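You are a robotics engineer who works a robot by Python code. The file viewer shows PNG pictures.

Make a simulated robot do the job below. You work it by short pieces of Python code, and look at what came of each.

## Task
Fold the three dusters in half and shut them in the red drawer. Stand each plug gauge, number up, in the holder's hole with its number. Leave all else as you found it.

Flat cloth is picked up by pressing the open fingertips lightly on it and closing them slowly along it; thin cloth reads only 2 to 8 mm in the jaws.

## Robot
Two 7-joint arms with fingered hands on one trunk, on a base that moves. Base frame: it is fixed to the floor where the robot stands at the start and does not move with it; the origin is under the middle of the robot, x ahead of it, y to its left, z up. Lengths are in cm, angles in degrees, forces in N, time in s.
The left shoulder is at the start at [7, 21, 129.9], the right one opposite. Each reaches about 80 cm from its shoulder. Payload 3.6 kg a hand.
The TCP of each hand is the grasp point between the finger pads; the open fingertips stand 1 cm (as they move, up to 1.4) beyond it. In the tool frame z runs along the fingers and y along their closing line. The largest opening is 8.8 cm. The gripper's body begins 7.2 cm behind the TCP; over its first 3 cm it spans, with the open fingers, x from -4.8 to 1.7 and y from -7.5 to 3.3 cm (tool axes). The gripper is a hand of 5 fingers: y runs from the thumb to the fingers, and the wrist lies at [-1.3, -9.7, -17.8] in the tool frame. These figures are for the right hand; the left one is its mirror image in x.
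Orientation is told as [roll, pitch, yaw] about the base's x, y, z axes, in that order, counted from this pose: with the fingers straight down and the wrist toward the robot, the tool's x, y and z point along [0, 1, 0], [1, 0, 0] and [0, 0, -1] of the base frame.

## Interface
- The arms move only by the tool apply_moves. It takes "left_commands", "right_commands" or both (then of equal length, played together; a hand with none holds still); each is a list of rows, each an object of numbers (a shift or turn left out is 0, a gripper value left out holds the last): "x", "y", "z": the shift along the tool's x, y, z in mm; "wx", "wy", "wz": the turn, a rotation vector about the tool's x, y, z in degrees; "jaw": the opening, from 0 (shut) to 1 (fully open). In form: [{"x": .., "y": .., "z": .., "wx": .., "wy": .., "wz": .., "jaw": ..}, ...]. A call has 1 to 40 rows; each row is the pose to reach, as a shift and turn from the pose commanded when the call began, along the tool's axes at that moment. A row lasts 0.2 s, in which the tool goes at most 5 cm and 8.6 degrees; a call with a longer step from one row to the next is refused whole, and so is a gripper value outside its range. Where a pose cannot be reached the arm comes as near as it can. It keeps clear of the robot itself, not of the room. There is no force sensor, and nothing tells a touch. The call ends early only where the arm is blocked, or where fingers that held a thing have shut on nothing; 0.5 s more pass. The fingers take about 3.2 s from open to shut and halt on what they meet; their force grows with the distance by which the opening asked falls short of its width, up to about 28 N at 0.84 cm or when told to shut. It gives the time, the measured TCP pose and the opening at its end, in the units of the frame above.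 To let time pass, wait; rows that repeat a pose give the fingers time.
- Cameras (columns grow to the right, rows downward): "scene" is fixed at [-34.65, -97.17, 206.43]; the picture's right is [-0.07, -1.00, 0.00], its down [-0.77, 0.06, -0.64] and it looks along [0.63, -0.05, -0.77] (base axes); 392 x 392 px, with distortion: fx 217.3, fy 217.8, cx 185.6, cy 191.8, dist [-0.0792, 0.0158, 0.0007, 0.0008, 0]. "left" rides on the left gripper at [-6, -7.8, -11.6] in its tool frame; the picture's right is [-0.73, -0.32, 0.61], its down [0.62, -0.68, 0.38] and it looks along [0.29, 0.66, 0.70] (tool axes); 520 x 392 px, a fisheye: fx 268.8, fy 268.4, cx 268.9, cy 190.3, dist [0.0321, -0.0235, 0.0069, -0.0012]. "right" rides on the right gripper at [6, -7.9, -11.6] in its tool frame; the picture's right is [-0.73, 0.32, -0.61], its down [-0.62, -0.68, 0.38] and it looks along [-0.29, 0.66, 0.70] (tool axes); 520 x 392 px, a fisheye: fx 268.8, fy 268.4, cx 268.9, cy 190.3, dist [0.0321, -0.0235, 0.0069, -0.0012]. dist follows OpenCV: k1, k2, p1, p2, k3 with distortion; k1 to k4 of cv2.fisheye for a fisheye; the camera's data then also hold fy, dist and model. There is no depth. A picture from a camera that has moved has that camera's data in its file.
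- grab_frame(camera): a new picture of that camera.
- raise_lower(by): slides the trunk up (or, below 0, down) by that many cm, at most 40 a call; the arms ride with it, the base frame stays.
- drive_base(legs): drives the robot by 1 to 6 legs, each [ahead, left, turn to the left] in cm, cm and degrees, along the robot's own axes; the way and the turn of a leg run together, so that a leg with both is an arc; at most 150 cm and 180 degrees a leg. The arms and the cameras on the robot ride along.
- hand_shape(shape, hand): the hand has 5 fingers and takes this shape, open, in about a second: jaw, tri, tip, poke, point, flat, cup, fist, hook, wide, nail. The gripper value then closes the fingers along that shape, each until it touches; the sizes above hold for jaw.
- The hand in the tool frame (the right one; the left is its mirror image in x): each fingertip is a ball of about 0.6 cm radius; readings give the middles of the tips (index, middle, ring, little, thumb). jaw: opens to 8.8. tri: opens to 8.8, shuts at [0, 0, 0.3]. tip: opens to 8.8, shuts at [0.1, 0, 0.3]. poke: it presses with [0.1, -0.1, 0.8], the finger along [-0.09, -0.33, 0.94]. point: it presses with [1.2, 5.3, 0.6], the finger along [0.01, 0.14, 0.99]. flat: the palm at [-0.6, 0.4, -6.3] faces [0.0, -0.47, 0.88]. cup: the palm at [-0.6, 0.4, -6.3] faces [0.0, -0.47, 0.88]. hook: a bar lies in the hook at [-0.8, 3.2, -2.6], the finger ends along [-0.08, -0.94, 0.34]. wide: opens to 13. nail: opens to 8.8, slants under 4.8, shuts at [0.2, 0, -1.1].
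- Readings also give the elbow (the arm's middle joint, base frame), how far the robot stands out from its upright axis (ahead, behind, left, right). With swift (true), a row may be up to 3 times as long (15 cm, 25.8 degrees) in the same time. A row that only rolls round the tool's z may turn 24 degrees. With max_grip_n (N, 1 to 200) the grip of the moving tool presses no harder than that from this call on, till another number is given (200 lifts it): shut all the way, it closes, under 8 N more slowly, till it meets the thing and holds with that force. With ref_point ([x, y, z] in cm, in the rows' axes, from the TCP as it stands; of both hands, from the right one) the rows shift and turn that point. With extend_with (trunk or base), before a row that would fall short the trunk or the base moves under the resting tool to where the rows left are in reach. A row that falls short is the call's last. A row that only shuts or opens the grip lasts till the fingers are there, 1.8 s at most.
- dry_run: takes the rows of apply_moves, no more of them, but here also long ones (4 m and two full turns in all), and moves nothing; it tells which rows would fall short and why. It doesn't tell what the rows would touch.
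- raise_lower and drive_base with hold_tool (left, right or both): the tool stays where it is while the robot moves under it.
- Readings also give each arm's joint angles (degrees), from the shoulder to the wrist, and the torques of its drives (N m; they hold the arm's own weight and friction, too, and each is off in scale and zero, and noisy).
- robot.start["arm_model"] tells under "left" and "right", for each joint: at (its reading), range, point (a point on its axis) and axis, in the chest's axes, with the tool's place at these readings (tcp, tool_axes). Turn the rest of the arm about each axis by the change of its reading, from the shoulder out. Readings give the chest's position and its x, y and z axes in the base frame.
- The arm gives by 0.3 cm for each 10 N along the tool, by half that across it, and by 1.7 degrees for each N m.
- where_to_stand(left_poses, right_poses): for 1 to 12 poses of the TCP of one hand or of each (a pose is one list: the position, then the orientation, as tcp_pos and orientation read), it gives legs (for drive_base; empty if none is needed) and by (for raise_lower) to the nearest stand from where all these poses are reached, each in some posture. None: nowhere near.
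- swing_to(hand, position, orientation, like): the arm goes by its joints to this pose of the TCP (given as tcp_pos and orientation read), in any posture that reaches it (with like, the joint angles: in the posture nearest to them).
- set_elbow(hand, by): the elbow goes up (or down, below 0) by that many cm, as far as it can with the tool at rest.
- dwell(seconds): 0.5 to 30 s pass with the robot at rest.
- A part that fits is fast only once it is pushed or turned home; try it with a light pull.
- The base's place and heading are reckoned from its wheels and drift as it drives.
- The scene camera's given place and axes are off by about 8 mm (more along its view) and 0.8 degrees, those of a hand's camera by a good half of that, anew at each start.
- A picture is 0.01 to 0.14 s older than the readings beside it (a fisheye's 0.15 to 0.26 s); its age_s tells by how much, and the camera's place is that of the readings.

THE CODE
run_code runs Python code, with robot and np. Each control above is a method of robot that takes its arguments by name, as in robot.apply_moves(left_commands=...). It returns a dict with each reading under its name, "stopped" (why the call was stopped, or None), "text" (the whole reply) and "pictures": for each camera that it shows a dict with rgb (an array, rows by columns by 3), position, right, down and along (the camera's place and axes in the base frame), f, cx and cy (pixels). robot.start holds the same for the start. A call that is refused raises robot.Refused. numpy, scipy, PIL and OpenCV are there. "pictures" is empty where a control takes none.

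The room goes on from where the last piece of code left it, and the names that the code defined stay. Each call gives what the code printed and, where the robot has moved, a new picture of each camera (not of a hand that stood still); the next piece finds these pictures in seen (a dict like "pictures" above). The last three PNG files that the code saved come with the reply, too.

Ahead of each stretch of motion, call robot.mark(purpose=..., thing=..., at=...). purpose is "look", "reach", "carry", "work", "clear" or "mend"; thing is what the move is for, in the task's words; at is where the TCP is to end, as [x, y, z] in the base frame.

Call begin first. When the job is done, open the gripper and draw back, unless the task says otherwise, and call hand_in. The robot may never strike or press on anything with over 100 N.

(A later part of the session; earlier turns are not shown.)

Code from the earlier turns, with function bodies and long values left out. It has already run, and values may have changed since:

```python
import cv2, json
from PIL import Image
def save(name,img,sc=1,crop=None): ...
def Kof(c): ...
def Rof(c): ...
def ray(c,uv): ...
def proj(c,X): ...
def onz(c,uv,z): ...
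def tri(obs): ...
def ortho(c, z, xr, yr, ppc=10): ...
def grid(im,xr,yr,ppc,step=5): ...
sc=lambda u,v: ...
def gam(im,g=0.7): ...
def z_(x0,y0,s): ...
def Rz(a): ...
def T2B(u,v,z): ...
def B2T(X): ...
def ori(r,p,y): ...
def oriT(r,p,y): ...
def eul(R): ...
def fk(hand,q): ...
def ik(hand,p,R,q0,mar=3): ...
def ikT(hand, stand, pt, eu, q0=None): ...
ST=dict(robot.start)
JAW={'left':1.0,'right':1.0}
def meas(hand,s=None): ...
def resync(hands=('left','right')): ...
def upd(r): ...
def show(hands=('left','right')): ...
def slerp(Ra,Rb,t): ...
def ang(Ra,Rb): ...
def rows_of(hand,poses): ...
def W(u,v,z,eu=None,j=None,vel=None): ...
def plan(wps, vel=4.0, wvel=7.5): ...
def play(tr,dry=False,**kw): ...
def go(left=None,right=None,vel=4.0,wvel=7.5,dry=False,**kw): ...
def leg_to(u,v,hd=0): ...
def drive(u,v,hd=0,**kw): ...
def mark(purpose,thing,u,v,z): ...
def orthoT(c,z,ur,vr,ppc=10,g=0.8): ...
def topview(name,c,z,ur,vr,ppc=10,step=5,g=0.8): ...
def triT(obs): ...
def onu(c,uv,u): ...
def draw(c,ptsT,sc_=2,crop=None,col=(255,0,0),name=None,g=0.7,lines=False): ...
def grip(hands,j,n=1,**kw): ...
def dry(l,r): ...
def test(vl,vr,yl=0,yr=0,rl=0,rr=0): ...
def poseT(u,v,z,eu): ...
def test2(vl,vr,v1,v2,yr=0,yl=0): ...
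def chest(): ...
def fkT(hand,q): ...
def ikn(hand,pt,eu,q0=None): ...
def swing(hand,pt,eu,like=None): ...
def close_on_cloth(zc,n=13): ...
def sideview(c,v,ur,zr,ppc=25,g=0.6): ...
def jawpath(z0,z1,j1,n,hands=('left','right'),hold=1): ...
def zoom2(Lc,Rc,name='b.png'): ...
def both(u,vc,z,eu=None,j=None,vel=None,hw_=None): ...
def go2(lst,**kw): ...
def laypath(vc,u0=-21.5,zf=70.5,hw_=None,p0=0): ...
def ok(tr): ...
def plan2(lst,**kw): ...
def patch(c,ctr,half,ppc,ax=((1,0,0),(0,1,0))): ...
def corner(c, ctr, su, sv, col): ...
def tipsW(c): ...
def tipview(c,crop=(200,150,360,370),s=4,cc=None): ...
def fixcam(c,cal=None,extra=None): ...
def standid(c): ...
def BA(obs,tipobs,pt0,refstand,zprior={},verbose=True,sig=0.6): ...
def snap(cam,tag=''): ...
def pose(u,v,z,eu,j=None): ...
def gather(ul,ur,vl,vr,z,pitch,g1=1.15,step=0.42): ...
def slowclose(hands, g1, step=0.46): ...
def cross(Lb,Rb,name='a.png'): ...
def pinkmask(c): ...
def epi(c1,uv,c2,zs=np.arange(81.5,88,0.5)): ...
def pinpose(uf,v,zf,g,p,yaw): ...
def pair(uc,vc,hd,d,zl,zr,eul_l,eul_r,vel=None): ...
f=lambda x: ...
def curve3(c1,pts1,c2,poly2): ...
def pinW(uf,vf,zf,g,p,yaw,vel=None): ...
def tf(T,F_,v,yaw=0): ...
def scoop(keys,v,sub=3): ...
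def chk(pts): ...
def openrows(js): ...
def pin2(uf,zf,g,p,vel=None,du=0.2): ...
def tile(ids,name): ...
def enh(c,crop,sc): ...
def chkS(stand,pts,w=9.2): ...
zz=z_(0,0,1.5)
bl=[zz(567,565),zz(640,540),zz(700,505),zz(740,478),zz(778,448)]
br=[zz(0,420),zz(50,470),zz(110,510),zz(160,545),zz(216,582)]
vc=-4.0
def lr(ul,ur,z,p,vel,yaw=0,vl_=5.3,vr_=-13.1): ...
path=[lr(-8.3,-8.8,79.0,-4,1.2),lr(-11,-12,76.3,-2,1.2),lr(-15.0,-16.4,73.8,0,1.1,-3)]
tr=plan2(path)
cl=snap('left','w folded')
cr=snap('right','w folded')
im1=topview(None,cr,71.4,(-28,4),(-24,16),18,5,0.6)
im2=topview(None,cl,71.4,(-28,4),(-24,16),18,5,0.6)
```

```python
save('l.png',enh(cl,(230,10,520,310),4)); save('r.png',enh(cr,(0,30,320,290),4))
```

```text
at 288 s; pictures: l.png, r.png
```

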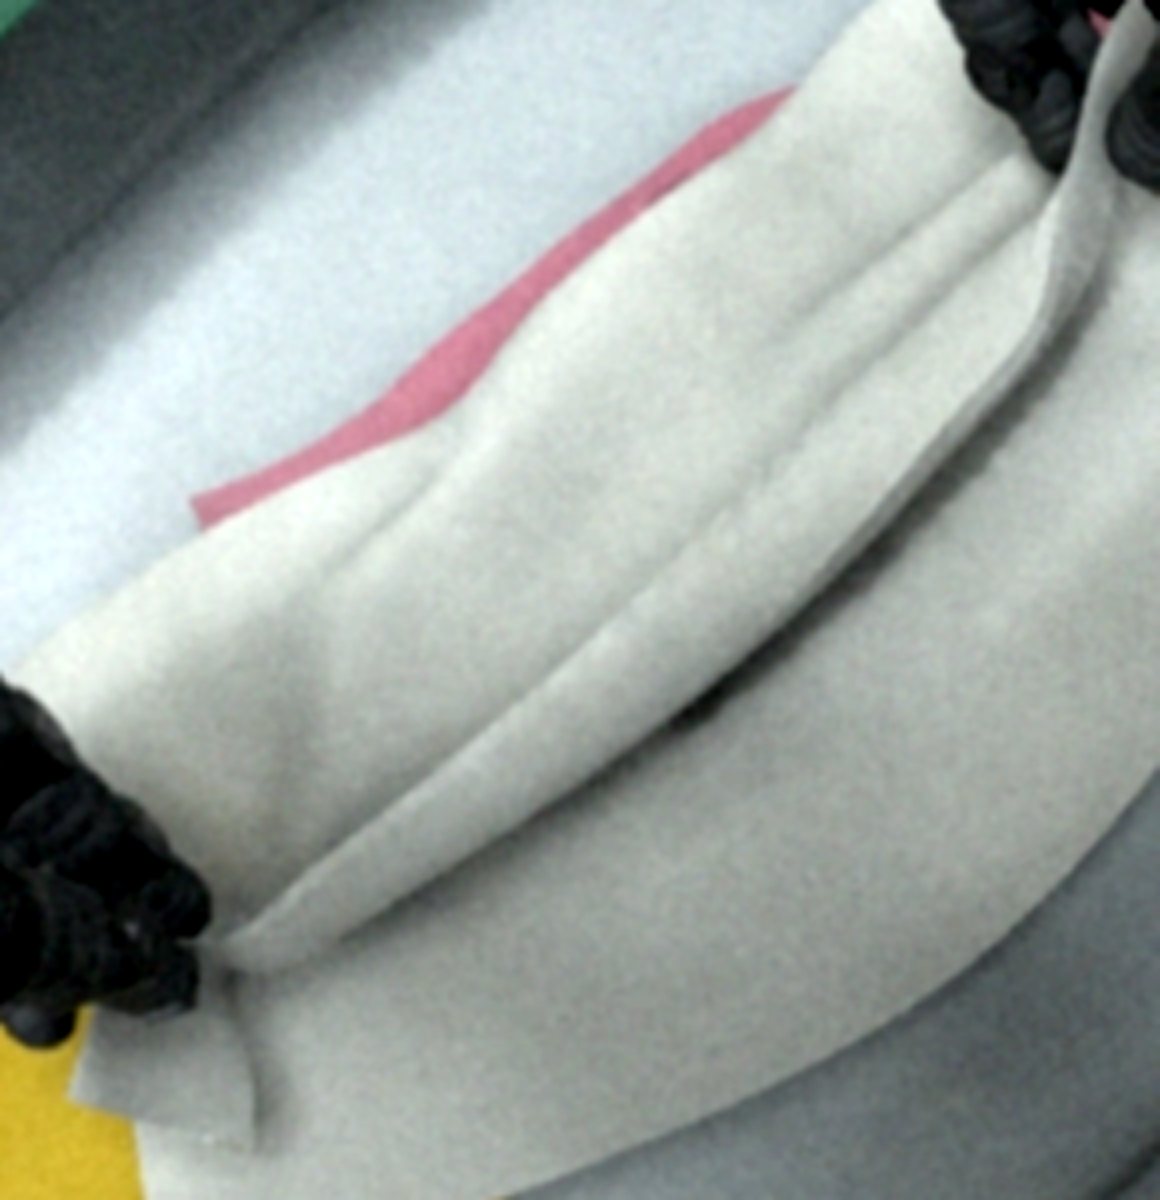

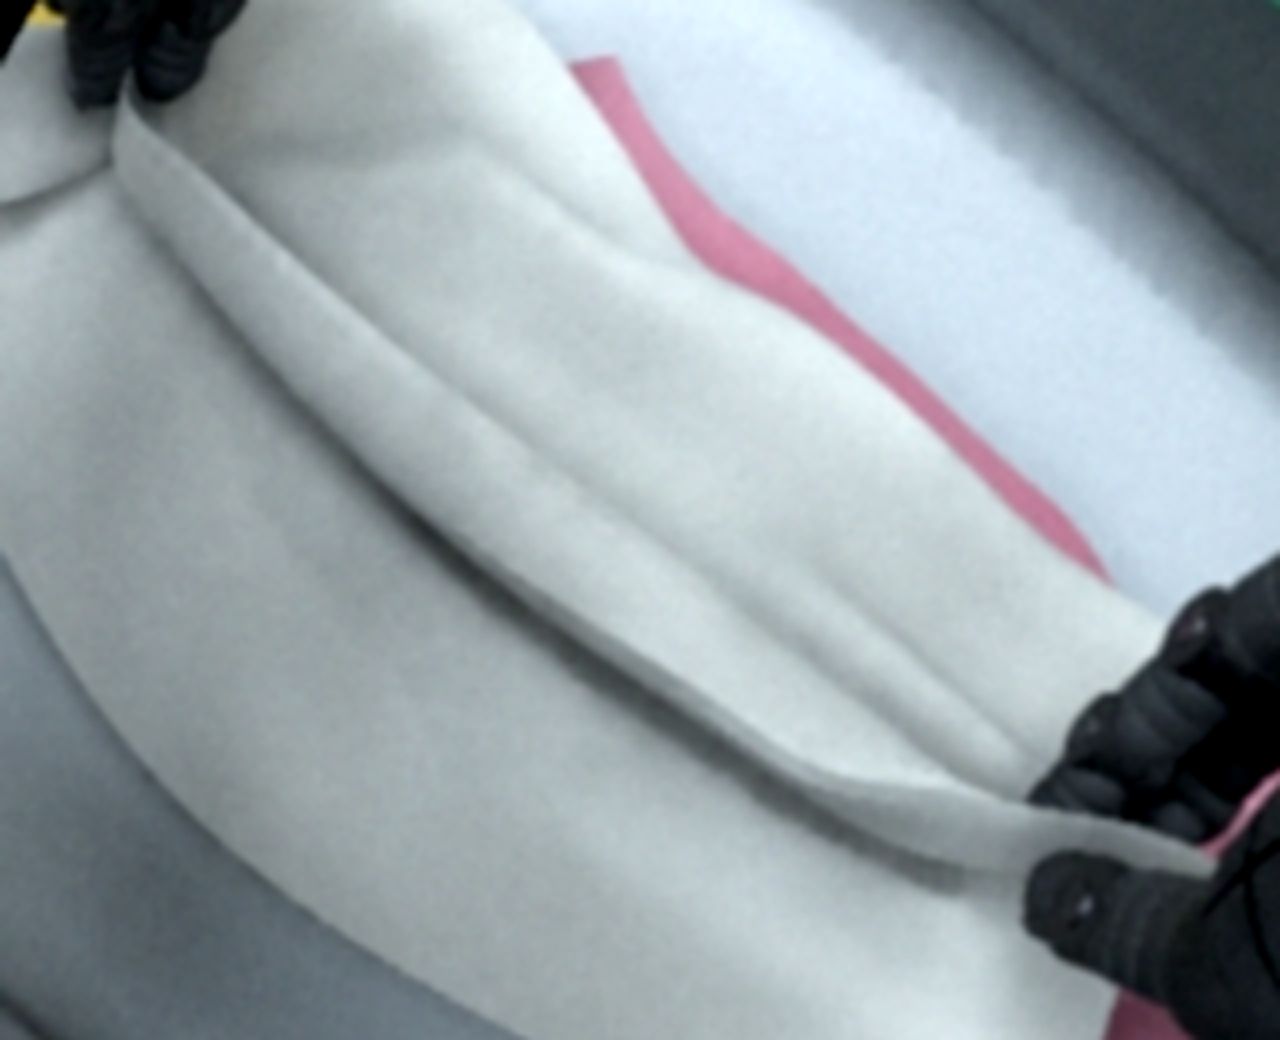

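```python
mark('work','white duster',-15.8,vc,75.8)
path=[(W(-14.6,5.2,75.6,(0,8,-6),vel=1.2),W(-16.0,-13.0,75.6,(0,8,2),vel=1.2)),(W(-15.2,4.8,75.6,(0,24,-16),vel=1.0),W(-16.8,-12.4,75.6,(0,24,10),vel=1.0))]
tr=plan2(path,wvel=5)
try:
    if ok(tr): play(tr)
except RuntimeError as e: print(e)
show()
cl=snap('left','w flap'); cr=snap('right','w flap')
save('l.png',enh(cl,(200,0,520,340),3)); save('r.png',enh(cr,(0,0,340,340),3))
im1=topview(None,cr,71.4,(-28,4),(-24,16),18,5,0.6); im2=topview(None,cl,71.4,(-28,4),(-24,16),18,5,0.6)
Image.fromarray(np.hstack([im2,im1])).save('t.png')
```

```text
7 every row is in reach
left T [-15.33   4.75  75.68] eul [ -0.   23.9 -15.8] err [-0.13 -0.05  0.08] gap 0.0 q [22.8, 12.0, -44.5, 72.1, 19.3, -69.6, 22.0] tq [11.13, -1.42, 2.72, 3.9, 0.09, 0.1, -0.05]
right T [-16.78 -12.42  75.62] eul [-0.2 24.   9.8] err [ 0.02 -0.02  0.02] gap 0.54 q [20.0, 15.2, -44.3, 77.2, 18.2, -71.0, 28.7] tq [9.34, -0.47, 2.56, 3.88, 0.0, 0.15, -0.02]
base T [-61.06  -2.93] 0.0 chest z 129.95 t 289.4
at 289 s; pictures: scene, right, left, l.png, r.png, t.png
```

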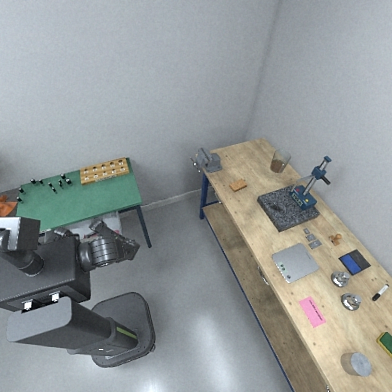

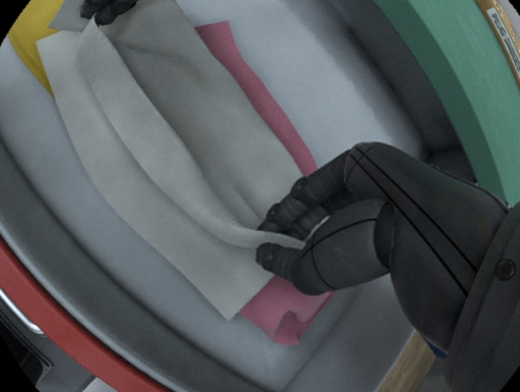

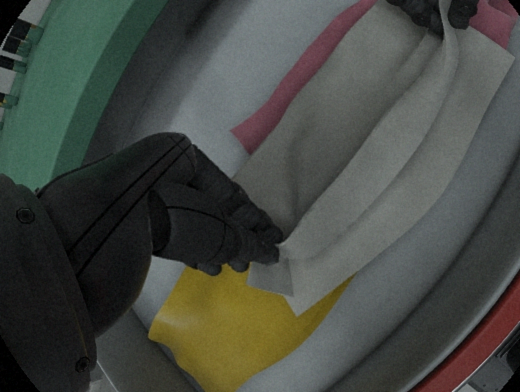

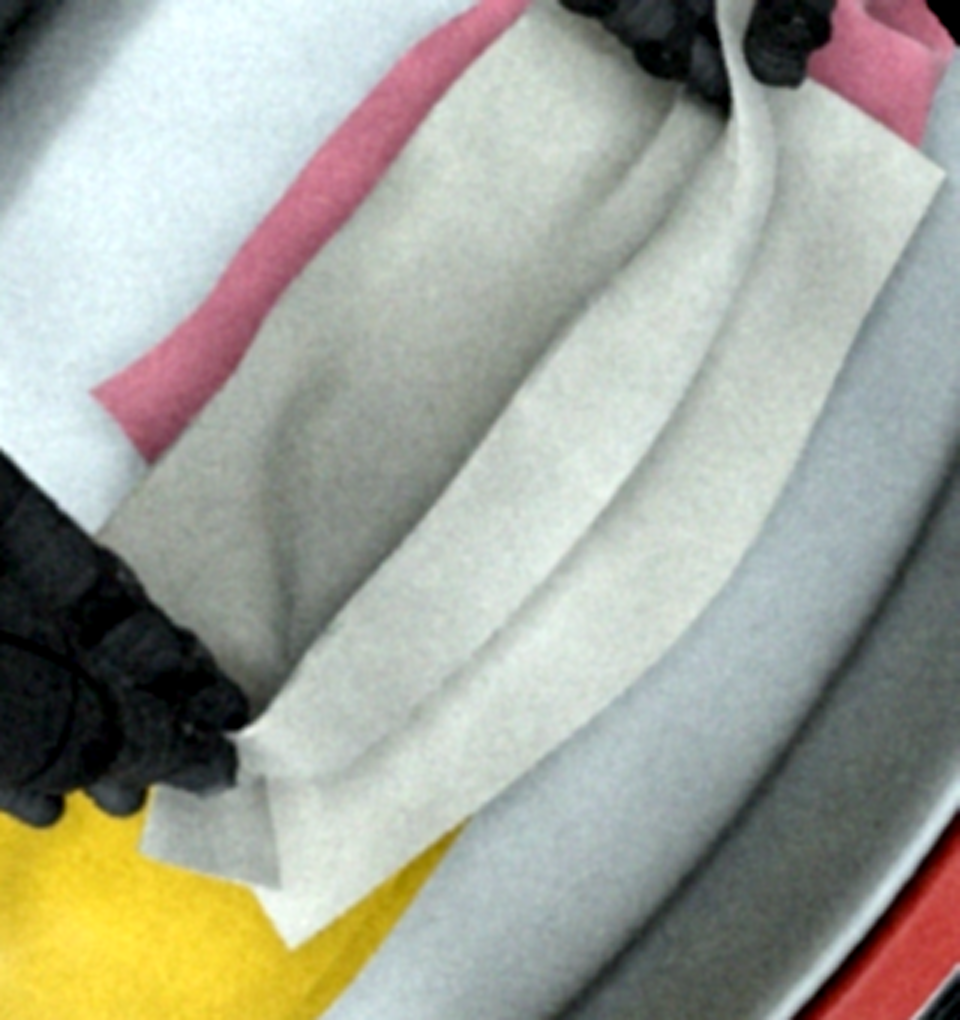

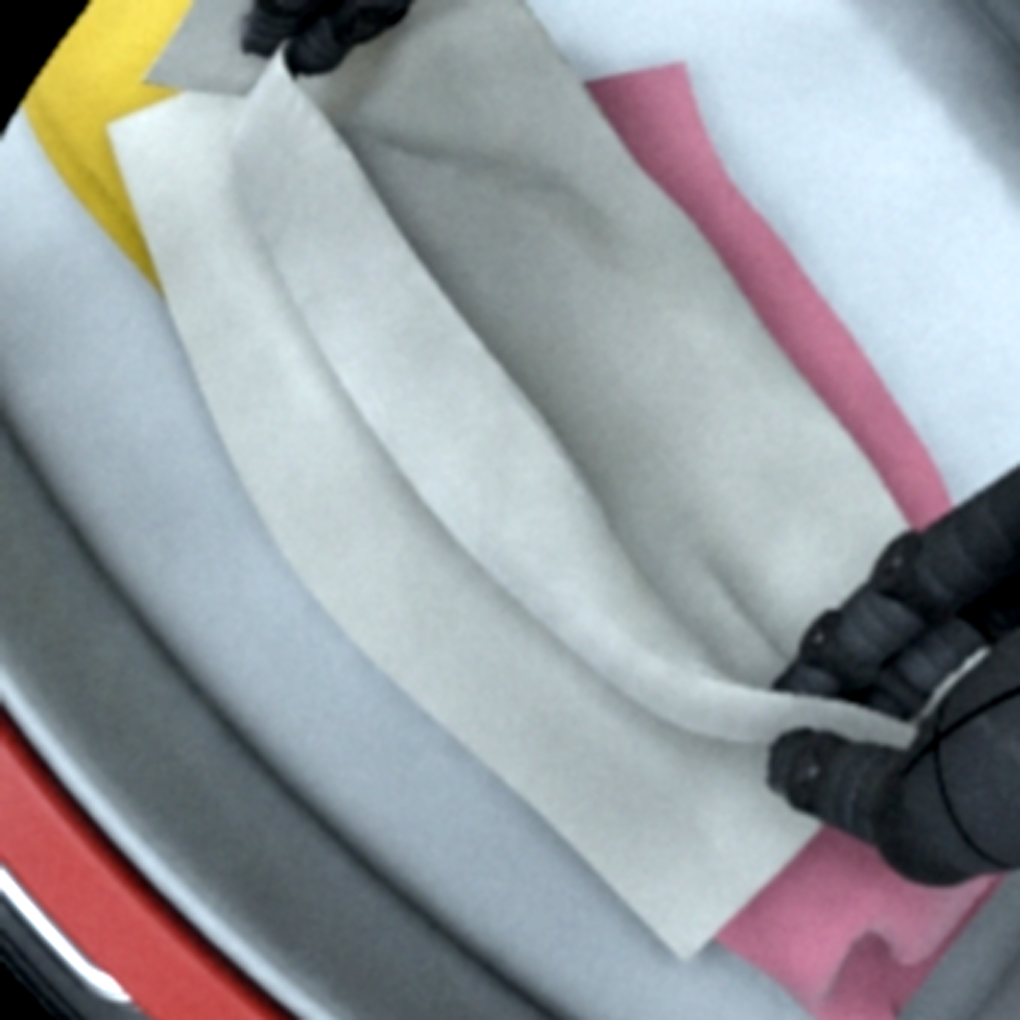

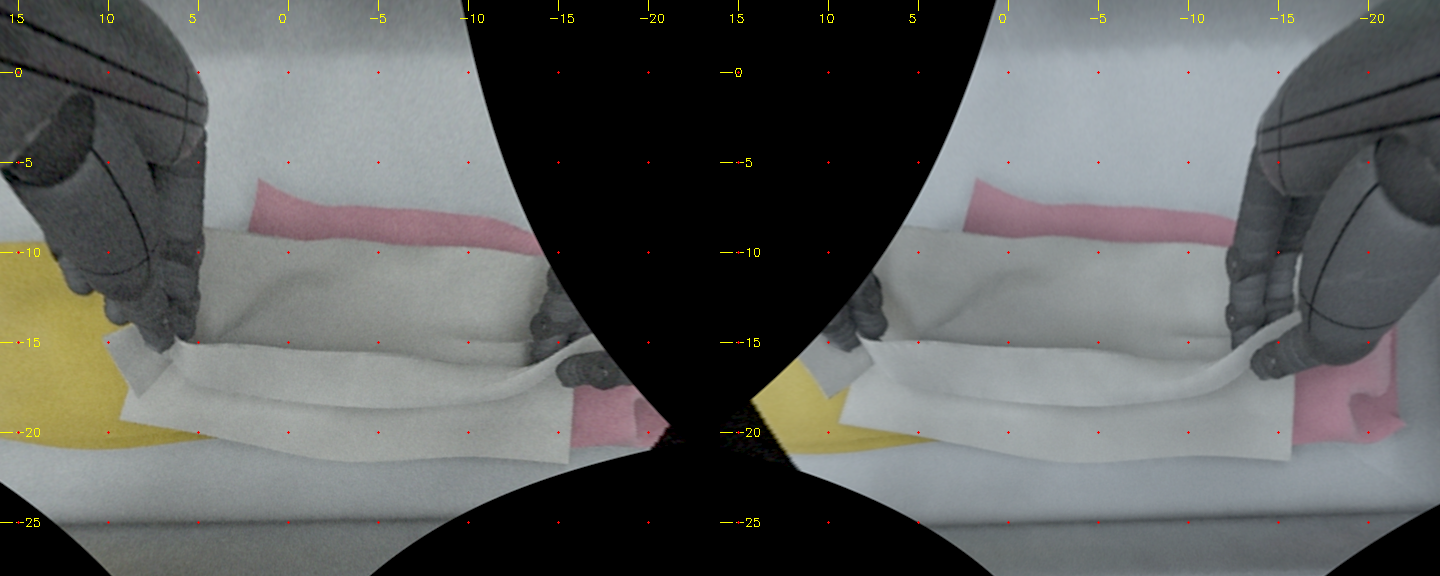

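```python
mark('clear','white duster',-17,vc,84)
path=[(W(-15.8,5.0,74.0,(0,24,-13),vel=0.8),W(-17.6,-12.7,73.9,(0,24,7),vel=0.8))]
try:
    go2(path,wvel=5)
    play(openrows([0.10,0.18,0.25]),max_grip_n=200)
except RuntimeError as e: print(e)
JAW['left']=JAW['right']=0.25
cl=snap('left','w open'); cr=snap('right','w open')
save('l.png',np.hstack([enh(cl,(200,0,520,340),2.4),enh(cr,(0,0,320,340),2.4)]),1)
im1=topview(None,cr,71.4,(-28,4),(-24,16),18,5,0.6); im2=topview(None,cl,71.4,(-28,4),(-24,16),18,5,0.6)
Image.fromarray(np.hstack([im2,im1])).save('t.png')
show()
```

```text
left T [-15.85   5.    74.03] eul [  0.   24.  -13.1] err [-0.05  0.    0.03] gap 2.21 q [23.7, 13.0, -48.4, 69.5, 20.5, -66.3, 26.9] tq [10.81, -0.79, 3.03, 3.99, -0.01, 0.2, -0.02]
right T [-17.62 -12.79  73.9 ] eul [-0.2 24.2  7. ] err [-0.02 -0.09 -0.  ] gap 2.14 q [18.5, 14.8, -43.9, 75.2, 16.7, -68.7, 31.0] tq [8.48, 0.07, 2.48, 4.23, -0.07, 0.22, 0.04]
base T [-61.06  -2.93] 0.0 chest z 129.93 t 292.3
at 292 s; pictures: scene, right, left, l.png, t.png
```

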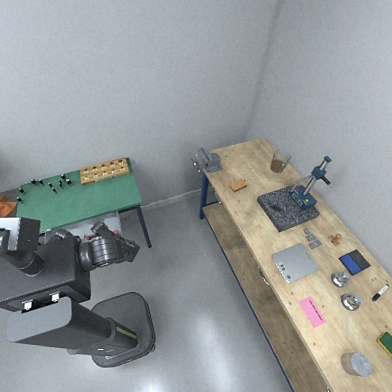

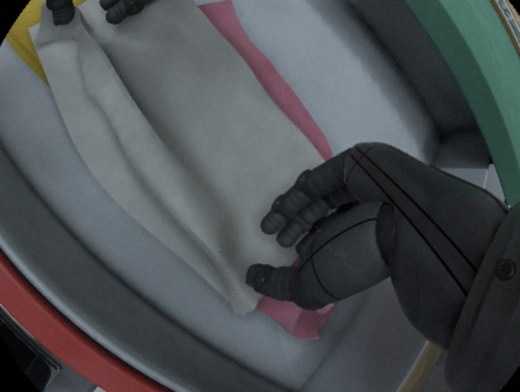

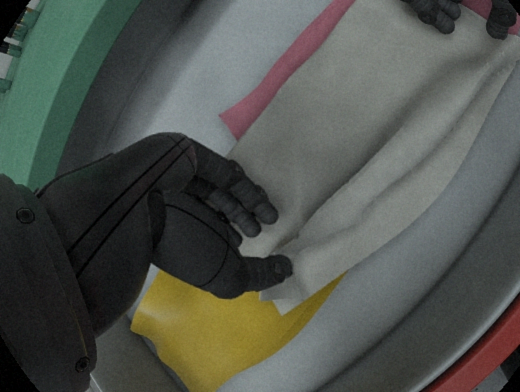

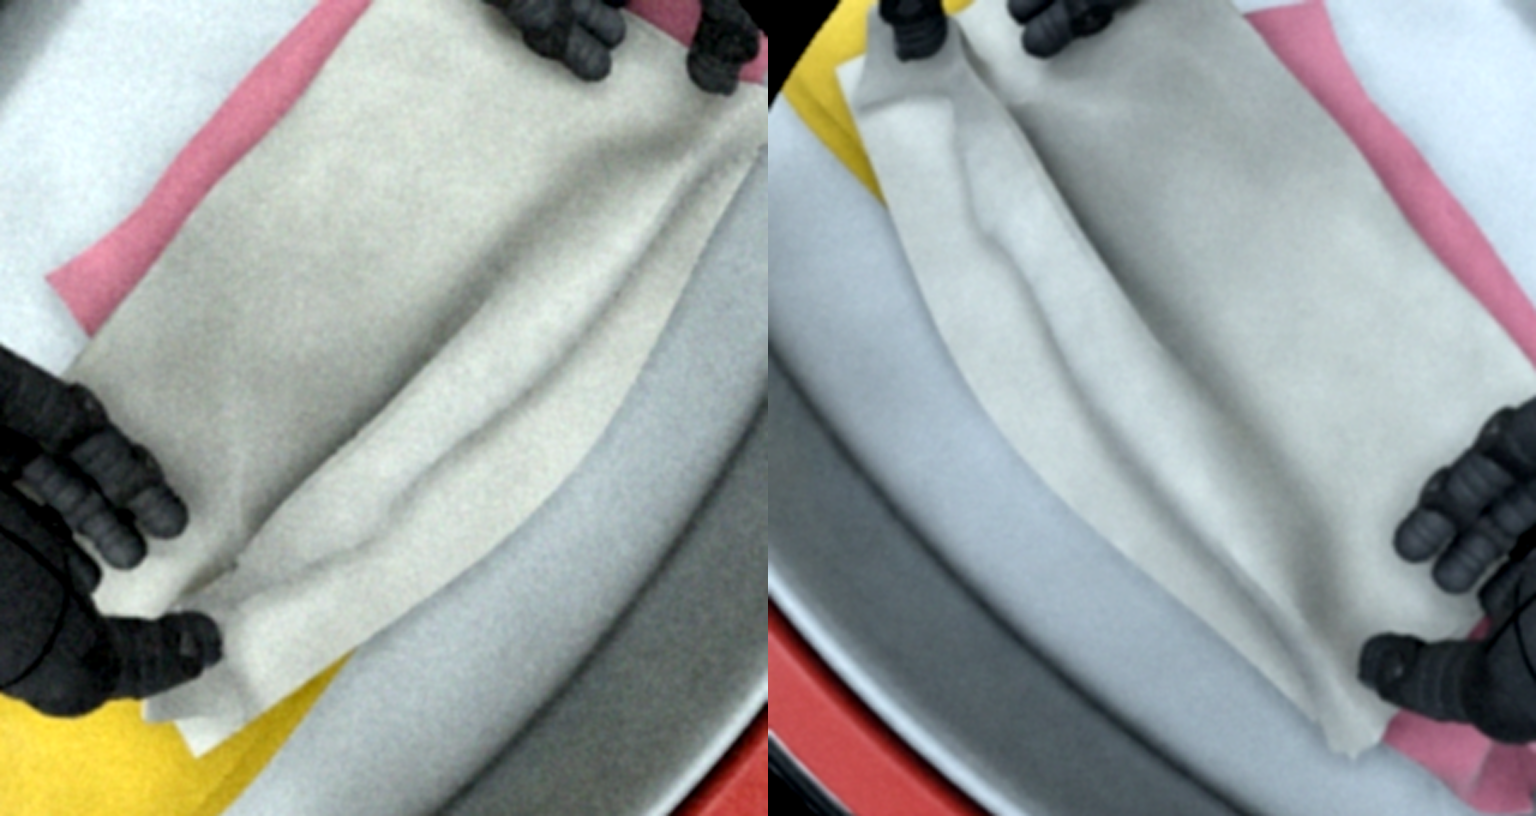

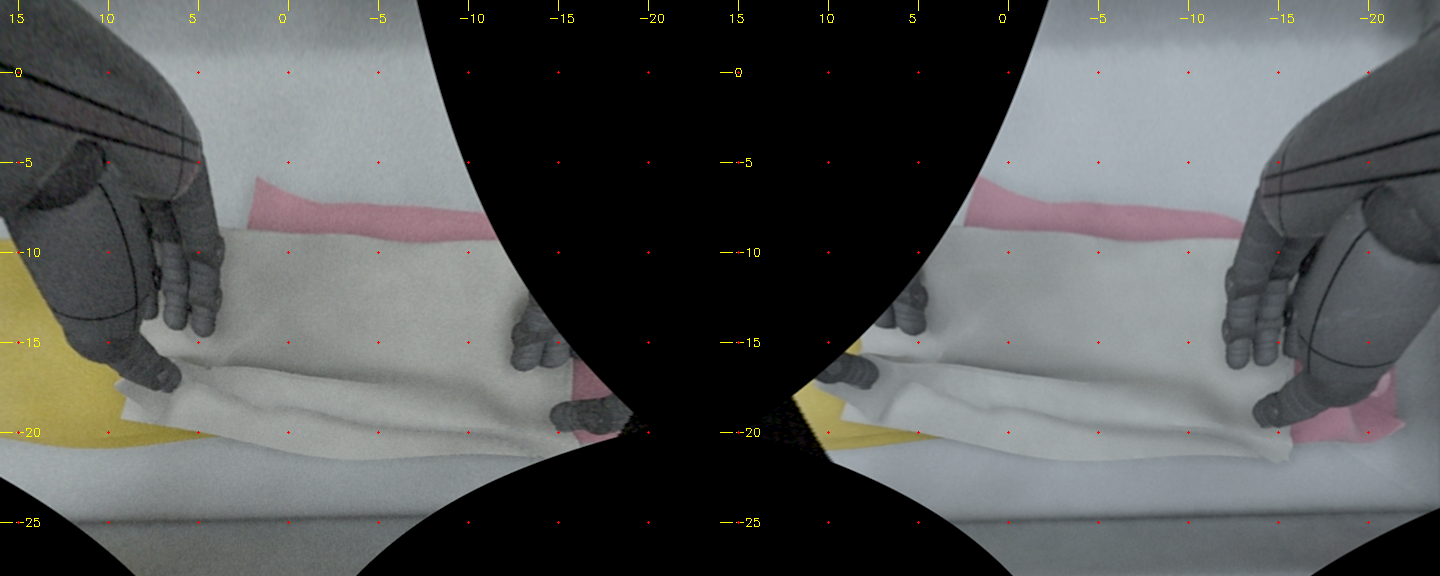

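```python
import time; time.sleep(2)
cl2=snap('left','w open2'); cr2=snap('right','w open2')
def ortho_enh(c,z,ur,vr,ppc):
    im=orthoT(c,z,ur,vr,ppc,1.0).astype(float); im=cv2.GaussianBlur(im,(0,0),ppc/22); g=im.mean(2); hi=np.percentile(g,99); lo=hi*0.45
    return grid(np.ascontiguousarray((np.clip((im-lo)/(hi-lo),0,1)*255).astype(np.uint8)),ur,vr,ppc,2)
Image.fromarray(np.vstack([ortho_enh(c,71.6,(-23,-12),(-18,12),40) for c in (cl,cl2,cr2)])).save('t.png')
print(ST['clock'],B2T(cl2['position']),B2T(cr2['position']))
```

```text
292.3 [-19.65  -0.41  87.52] [-20.55  -6.69  87.46]
at 292 s; pictures: t.png
```

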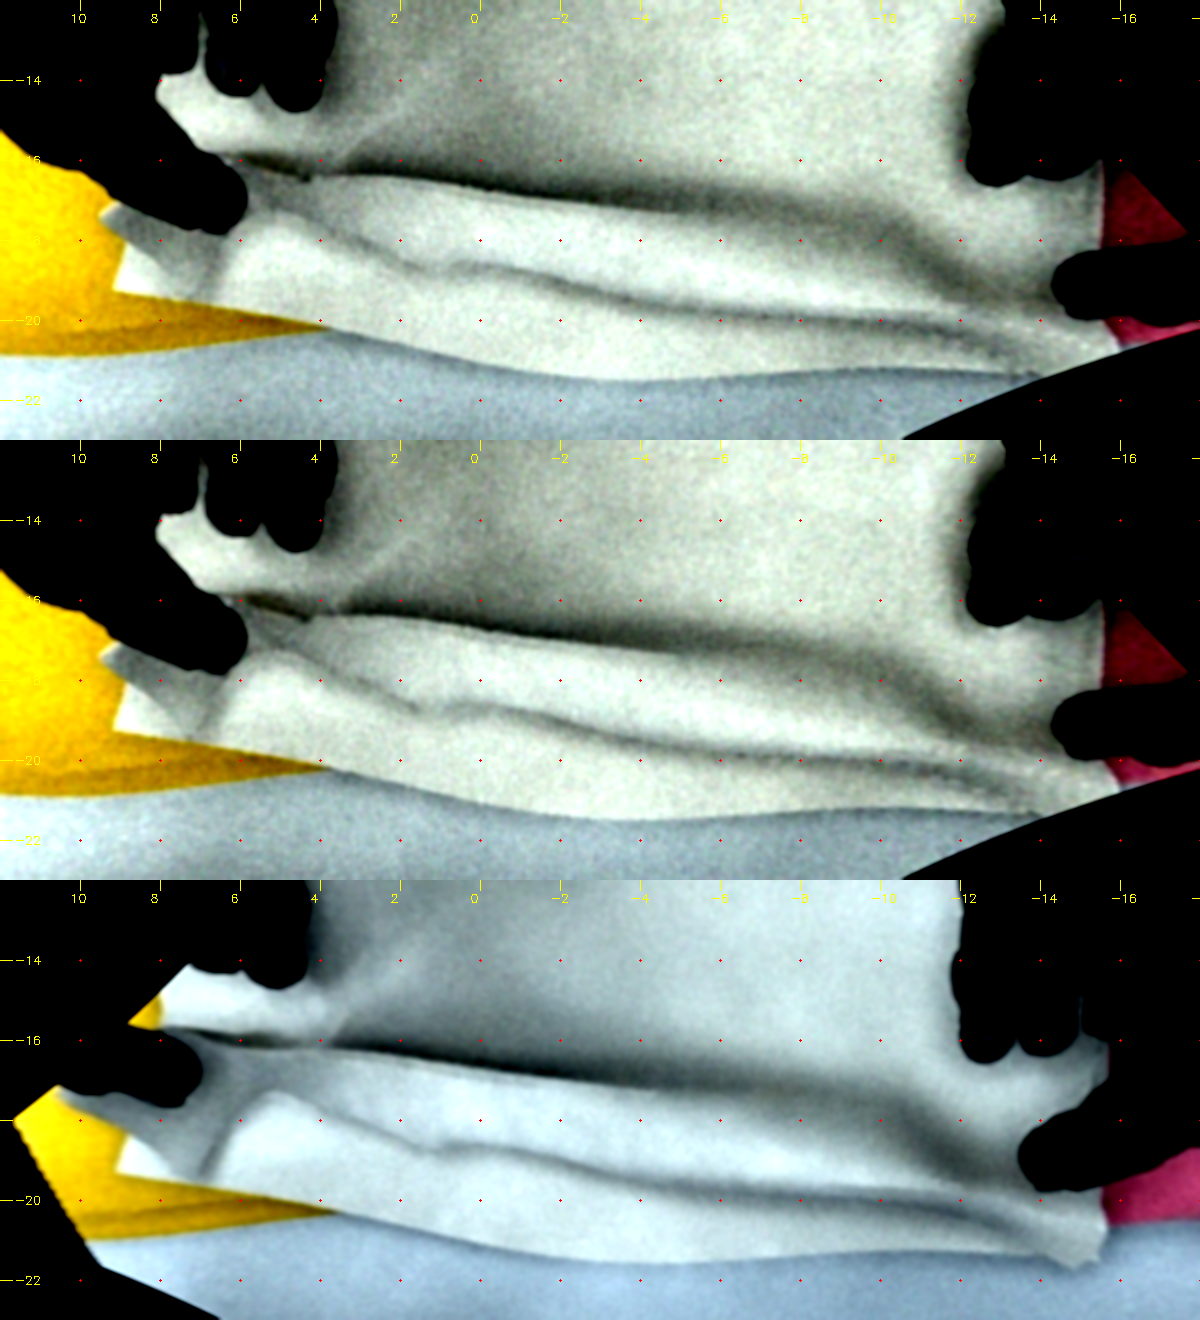

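```python
mark('clear','white duster',-20,vc,88)
path=[(W(-15.6,5.0,77.5,(0,22,-11),vel=1.6),W(-17.4,-12.9,77.5,(0,22,6),vel=1.6)),(W(-19,7,88,(0,8,0),vel=3),W(-17.5,-15,88,(0,8,0),vel=3))]
go2(path)
cl=snap('left','dusters'); cr=snap('right','dusters')
save('l.png',np.hstack([gam(cl['rgb'],0.7),gam(cr['rgb'],0.7)]),1.5)
im1=topview(None,cr,71.4,(-34,4),(-28,28),13,5,0.6); im2=topview(None,cl,71.4,(-34,4),(-28,28),13,5,0.6)
Image.fromarray(np.hstack([im2,im1])).save('t.png')
show()
def chk1(h,pts):
    q=np.array(ST[h+'_joint angles'])
    for pt,eu in pts:
        q,e,a=ikn(h,pt,eu,q); print(pt,eu,q.round(0),round(e,1),round(a,1))
chk1('left',[((-28,3,86),(0,0,0)),((-35.5,-1,80),(0,-8,0)),((-35.5,-1,71),(0,-12,0)),((-20,-1,71),(0,-16,0)),((-6,-1,71),(0,-20,0))])
```

```text
left T [-19.13   6.98  88.06] eul [-0.2  7.8  0. ] err [-0.13 -0.02  0.06] gap 2.27 q [31.0, 37.2, -67.0, 114.9, 15.5, -80.8, 68.9] tq [9.89, 1.84, 4.57, 3.26, -0.25, 0.24, 0.01]
right T [-17.56 -15.01  88.04] eul [-0.1  7.6 -0.1] err [-0.06 -0.01  0.04] gap 2.18 q [20.2, 33.5, -50.8, 113.1, 12.8, -80.8, 55.1] tq [8.03, 2.93, 3.58, 4.03, -0.27, 0.28, 0.04]
base T [-61.05  -2.93] 0.0 chest z 129.85 t 294.3
(-28, 3, 86) (0, 0, 0) [-10.  18. -45. 123. -22. -78.  49.] 0.0 0.0
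(-35.5, -1, 80) (0, -8, 0) [-19.  18. -57. 111. -48. -66.  69.] 0.0 0.0
(-35.5, -1, 71) (0, -12, 0) [-15.  14. -59.  87. -61. -55.  90.] 0.0 0.0
(-20, -1, 71) (0, -16, 0) [  3.   8. -54.  72. -52. -46.  87.] 0.0 0.0
(-6, -1, 71) (0, -20, 0) [ 26.  -4. -55.  34. -59. -32. 104.] 0.0 0.0
at 294 s; pictures: scene, right, left, l.png, t.png
```

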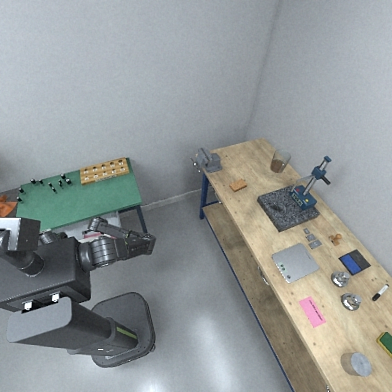

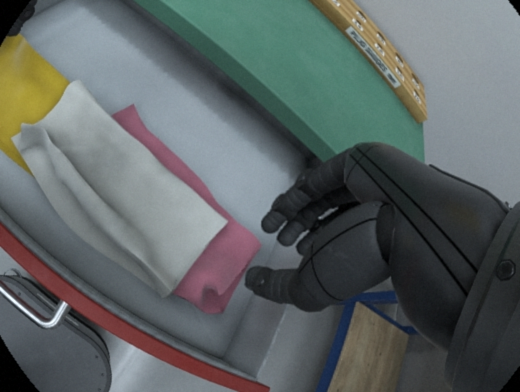

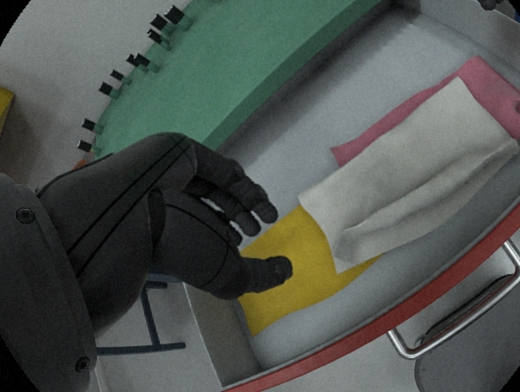

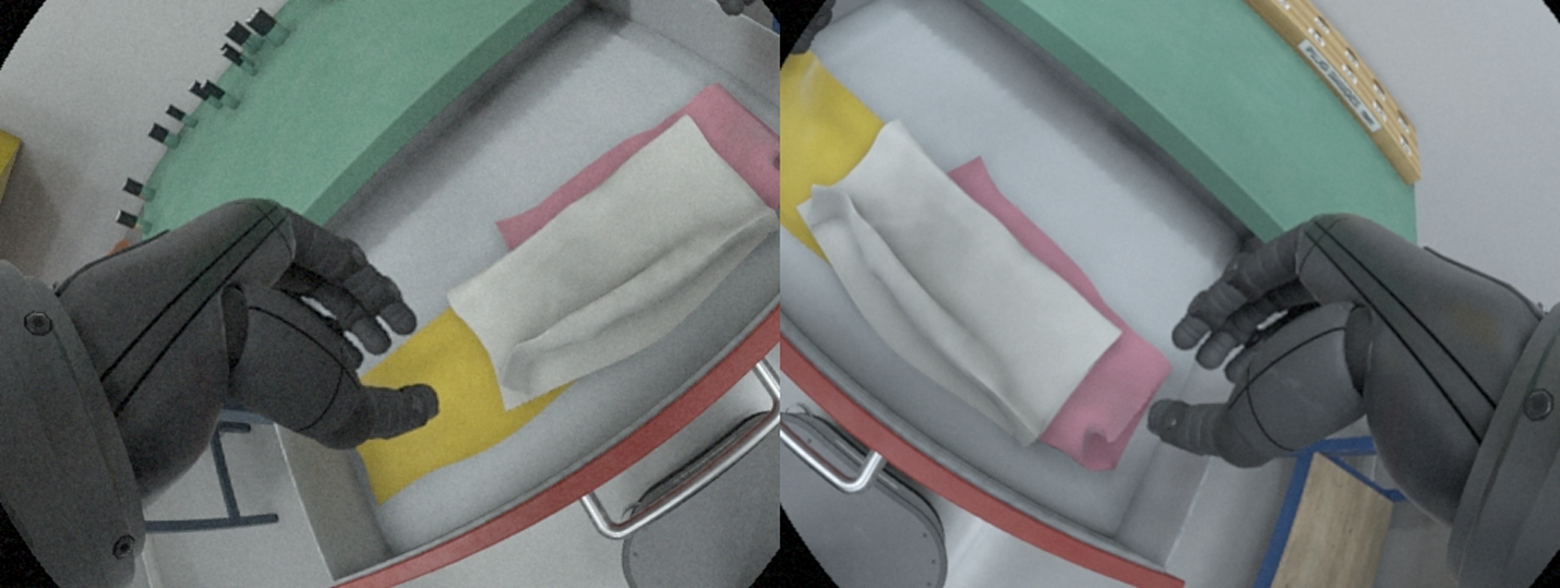

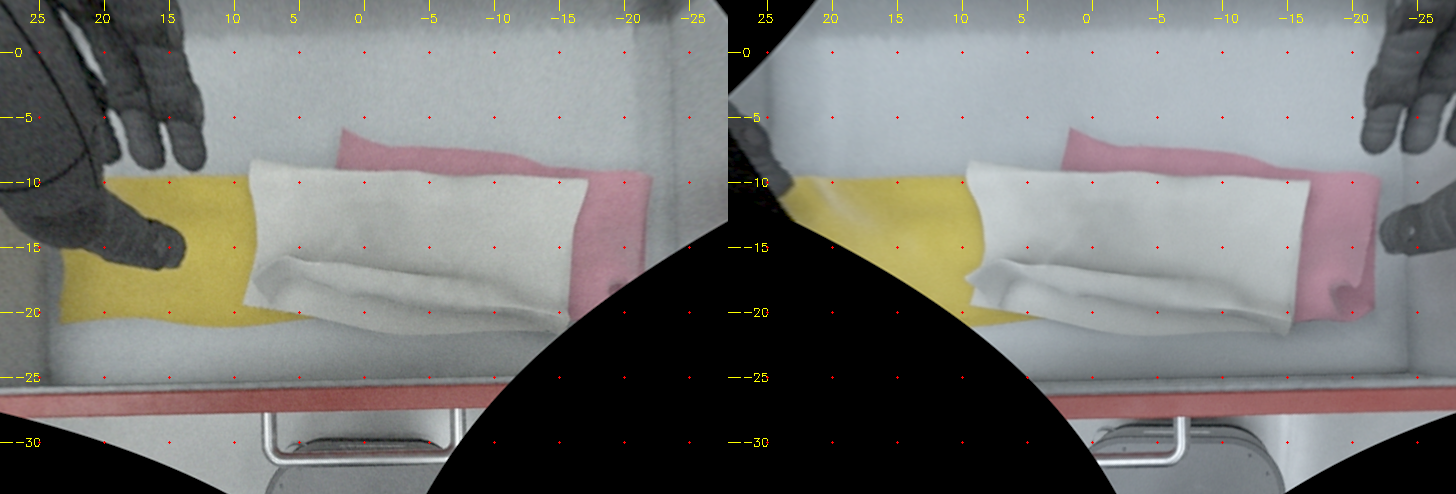

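```python
mark('reach','red drawer',-35.3,-1,70.3)
L=[W(-29,3,85,(0,-4,0)),W(-35.3,-1,79.5,(0,-9,0)),W(-35.3,-1,70.3,(0,-12,0),vel=2.5)]
Rr=[W(-16,-20,90,(0,-5,0)),W(-14,-24,92,(0,-10,0)),W(-13,-26,93,(0,-12,0))]
tr=plan({'left':L,'right':Rr})
if ok(tr): play(tr)
show(); cl=snap('left','pre push')
mark('work','red drawer',-8,-1,70.3)
tr=plan({'left':[W(-33,-1,70.3,(0,-12.5,0),vel=0.8),W(-28,-1,70.3,(0,-13.5,0),vel=1.6),W(-12,-1,70.3,(0,-18.5,0),vel=2.2),W(-8,-1,70.3,(0,-20,0),vel=1.4)]})
if ok(tr): play(tr)
show(); print(ST['left_fingertips'])
cl2=snap('left','push'); cr=snap('right','push')
save('l.png',np.hstack([gam(cl['rgb'],0.7),gam(cl2['rgb'],0.7)]),1.5)
```

```text
10 left hand would fall short: row 3, 4, 5, 6, 7, 8, 9, 10 (row 3: joint 3, 6 at its end (1 is at the shoulder); short by 0.7 cm and 1.0 degrees; another posture of the arm reaches the last pose; with extend_with the robot looks for a place from which the rows are in reach)
left T [-19.13   6.98  88.06] eul [-0.2  7.8  0. ] err [-0.13 -0.02  0.06] gap 2.27 q [31.0, 37.2, -67.0, 114.9, 15.5, -80.8, 68.9] tq [9.89, 1.84, 4.57, 3.26, -0.25, 0.24, 0.01]
right T [-17.56 -15.01  88.04] eul [-0.1  7.6 -0.1] err [-0.06 -0.01  0.04] gap 2.18 q [20.2, 33.5, -50.8, 113.1, 12.8, -80.8, 55.1] tq [8.03, 2.93, 3.58, 4.03, -0.27, 0.28, 0.04]
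base T [-61.05  -2.93] 0.0 chest z 129.85 t 294.3
45 every row is in reach
STOPPED: stopped in row 25 (left hand): the arm was blocked; the commanded pose is now the measured one
clock: 300.7
left_tcp_pos: [19.49, -36.28, 75.45]
left_orientation: [0.5, -9.1, 15.4]
left_finger_gap: 2.69
left_shape: jaw
left_fingertips: [[-0.57, 1.61, 0.3], [0.96, 1.58, 0.27], [2.34, 1.56, -0.16], [3.34, 1.75, -1.07], [0.05, -2.12, 0.19]]
left_joint angles: [13.9, 26.3, -80.7, 97.5, -30.1, -69.4, 91.4]
left_joint torques: [-4.77, -2.25, -4.16, 5.95, 2.0, 0.47, -0.03]
left_elbow: [-7.6, -15.4, 102.1]
right_tcp_pos: [32.76, -49.68, 88.0]
right_orientation: [-0.1, 8.0, 15.9]
right_finger_gap: 2.18
right_shape: jaw
right_fingertips: [[0.43, 1.66, 0.37], [-0.88, 1.67, 0.35], [-2.28, 1.8, 0.07], [-3.65, 1.87, -0.98], [-0.05, -1.82, 0.17]]
right_joint angles: [20.1, 33.6, -50.8, 113.4, 12.9, -81.1, 55.2]
right_joint torques: [8.16, 2.04, 3.84, 3.64, -0.26, 0.34, -0.02]
right_elbow: [14.5, -80.0, 105.4]
left joints allow a turn about the tool's z of: [110.0, -50.0]
trunk travel left (down, up): [-83.6, 10.4]
robot x, y, heading: [-12.53, -50.08, 16.0]
stands out: [49.0, 27.0, 38.0, 44.0]
chest position: [-11.96, -49.96, 129.9]
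chest axes: [[0.9617, 0.274, -0.0054], [-0.274, 0.9617, 0.0001], [0.0053, 0.0014, 1.0]]
stopped in row 25 (left hand): the arm was blocked; the commanded pose is now the measured one
Traceback (most recent call last):
  File "code129", line 9, in <module>
    if ok(tr): play(tr)
               ~~~~^^^^
  File "code7", line 79, in play
    print(r['text']); resync(list(tr)); raise RuntimeError('stopped')
                                        ^^^^^^^^^^^^^^^^^^^^^^^^^^^^^
RuntimeError: stopped
at 301 s; pictures: scene, left
```

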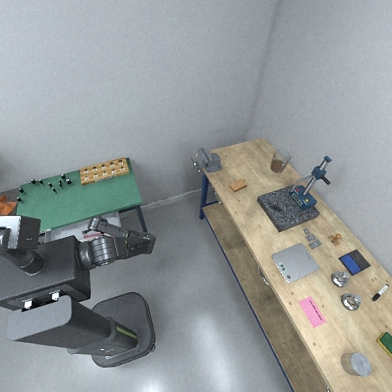

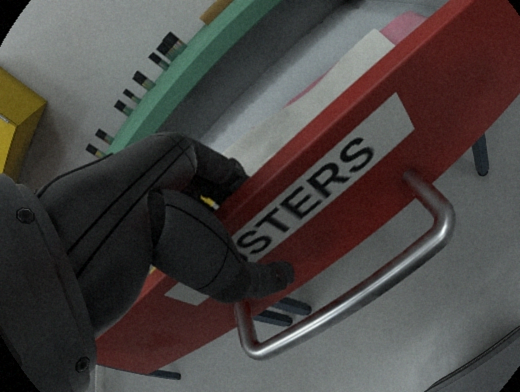

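```python
show(); cl=snap('left','blocked'); cr=snap('right','blocked')
print(B2T(tipsW(cl)).round(2))
save('l.png',np.hstack([gam(cl['rgb'],0.7),gam(cr['rgb'],0.7)]),1.5)
im1=topview(None,cr,71.4,(-34,4),(-28,28),13,5,0.6); im2=topview(None,cr,77.7,(-34,4),(-28,28),13,5,0.6)
Image.fromarray(np.hstack([im2,im1])).save('t.png')
```

```text
left T [-26.48   1.51  75.45] eul [ 0.5 -9.1 -0.6] err [0. 0. 0.] gap 2.69 q [13.9, 26.3, -80.7, 97.5, -30.1, -69.4, 91.4] tq [-4.77, -2.25, -4.16, 5.95, 2.0, 0.47, -0.03]
right T [-17.42 -15.03  88.  ] eul [-0.1  8.  -0.1] err [ 0.08 -0.03 -0.  ] gap 2.18 q [20.1, 33.6, -50.8, 113.4, 12.9, -81.1, 55.2] tq [8.16, 2.04, 3.84, 3.64, -0.26, 0.34, -0.02]
base T [-61.06  -2.93] 0.0 chest z 129.9 t 300.7
[[-24.85   0.92  75.4 ]
 [-24.87   2.45  75.44]
 [-24.94   3.83  75.87]
 [-24.89   4.82  76.81]
 [-28.54   1.58  74.93]]
at 301 s; pictures: l.png, t.png
```

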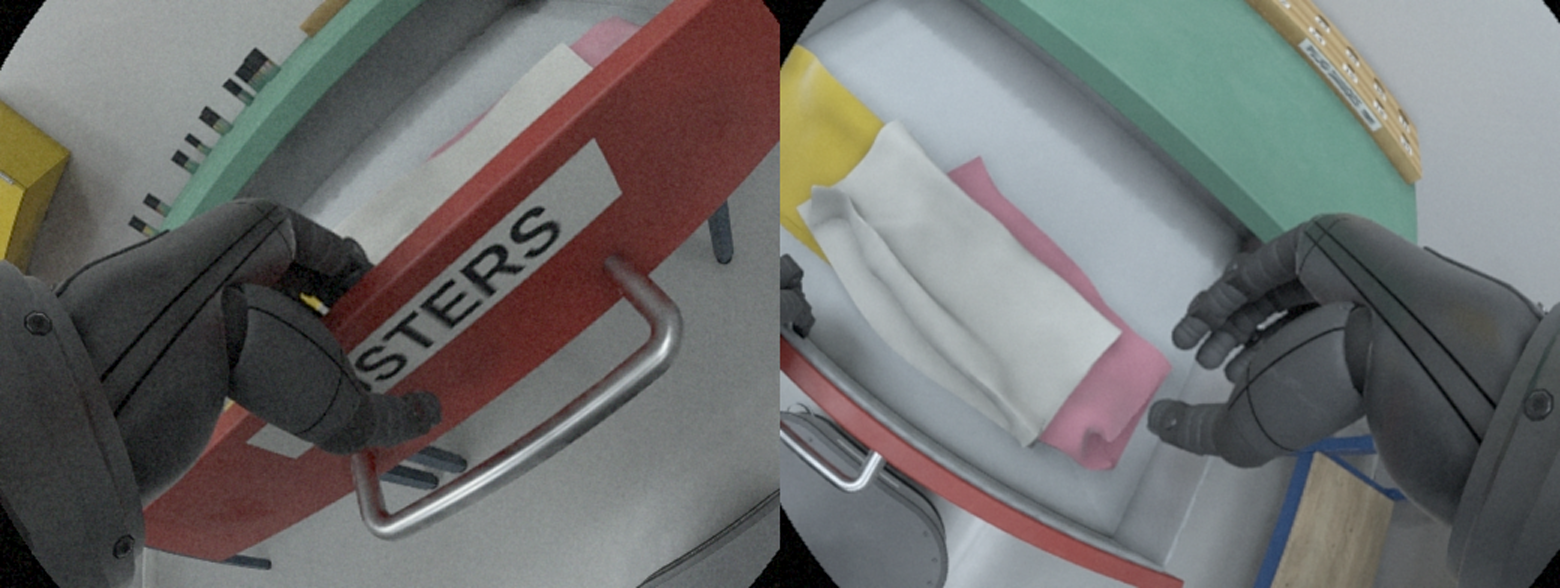

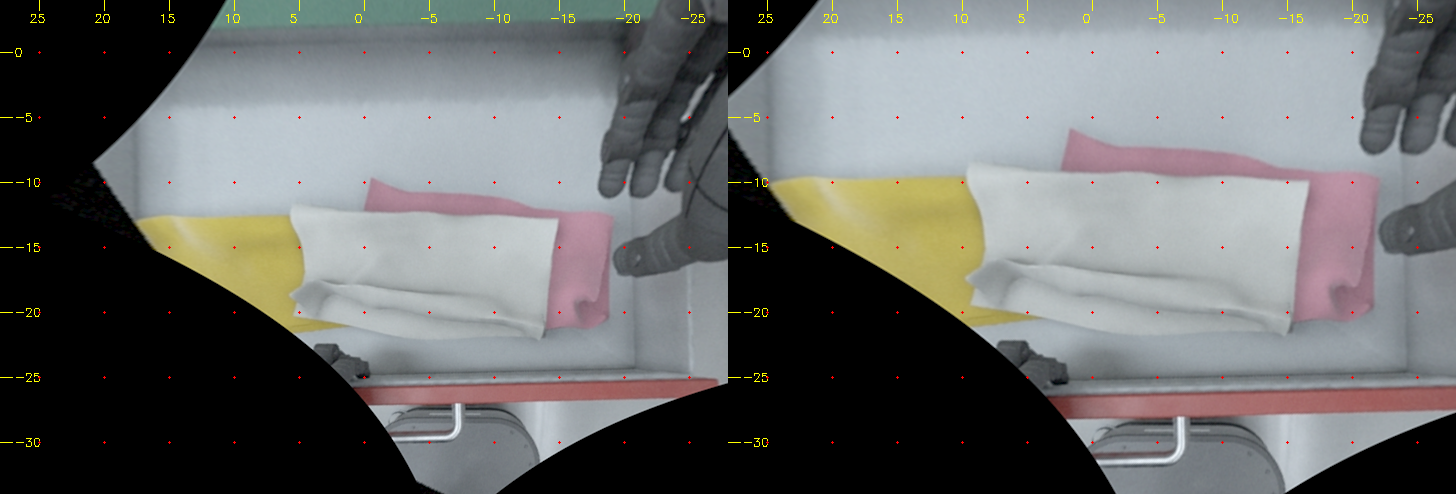

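```python
def run(tr,**kw):
    if not ok(tr): raise RuntimeError('dry run failed, nothing moved')
    return play(tr,**kw)
mark('mend','red drawer',-13,1.5,75.9)
L=[W(-25.3,1.5,75.8,(0,-9,0),vel=0.6),W(-21,1.5,75.9,(0,-10,0),vel=1.5),W(-15,1.5,75.9,(0,-12,0),vel=2.0),W(-13,1.5,75.9,(0,-13,0),vel=1.2)]
Rr=[W(-17.3,-15.5,88.5,(0,6,0)),W(-16.5,-19,90,(0,-2,0)),W(-14.5,-24,92,(0,-10,0)),W(-14,-25,92.5,(0,-12,0))]
run(plan({'left':L,'right':Rr}))
show(); cl=snap('left','half shut'); cr=snap('right','half shut')
print(B2T(tipsW(cl)).round(2))
save('l.png',np.hstack([gam(cl['rgb'],0.7),gam(cr['rgb'],0.7)]),1.5)
im1=topview(None,cl,72.05,(-24,4),(-14,14),25,2,0.6)
Image.fromarray(im1).save('t.png')
```

```text
11 every row is in reach
left T [-13.52   1.4   75.97] eul [ -0.1 -12.9   0.4] err [-0.52 -0.1   0.07] gap 2.69 q [25.1, 19.3, -75.0, 79.3, -23.3, -56.8, 88.7] tq [11.49, -1.89, 4.39, 3.71, -0.72, 0.28, 0.09]
right T [-14.02 -25.01  92.48] eul [ -0.2 -12.1   0.1] err [-0.02 -0.01 -0.02] gap 2.18 q [11.3, 51.4, -42.0, 120.3, 3.1, -59.9, 60.5] tq [6.6, 5.65, 4.63, 3.41, -0.47, 0.31, 0.01]
base T [-61.06  -2.93] 0.0 chest z 130.02 t 304.5
[[-11.42   0.96  76.03]
 [-11.55   2.26  76.1 ]
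 [-11.57   3.68  76.41]
 [-11.69   4.85  77.51]
 [-15.42   1.32  75.32]]
at 304 s; pictures: scene, right, left, l.png, t.png
```

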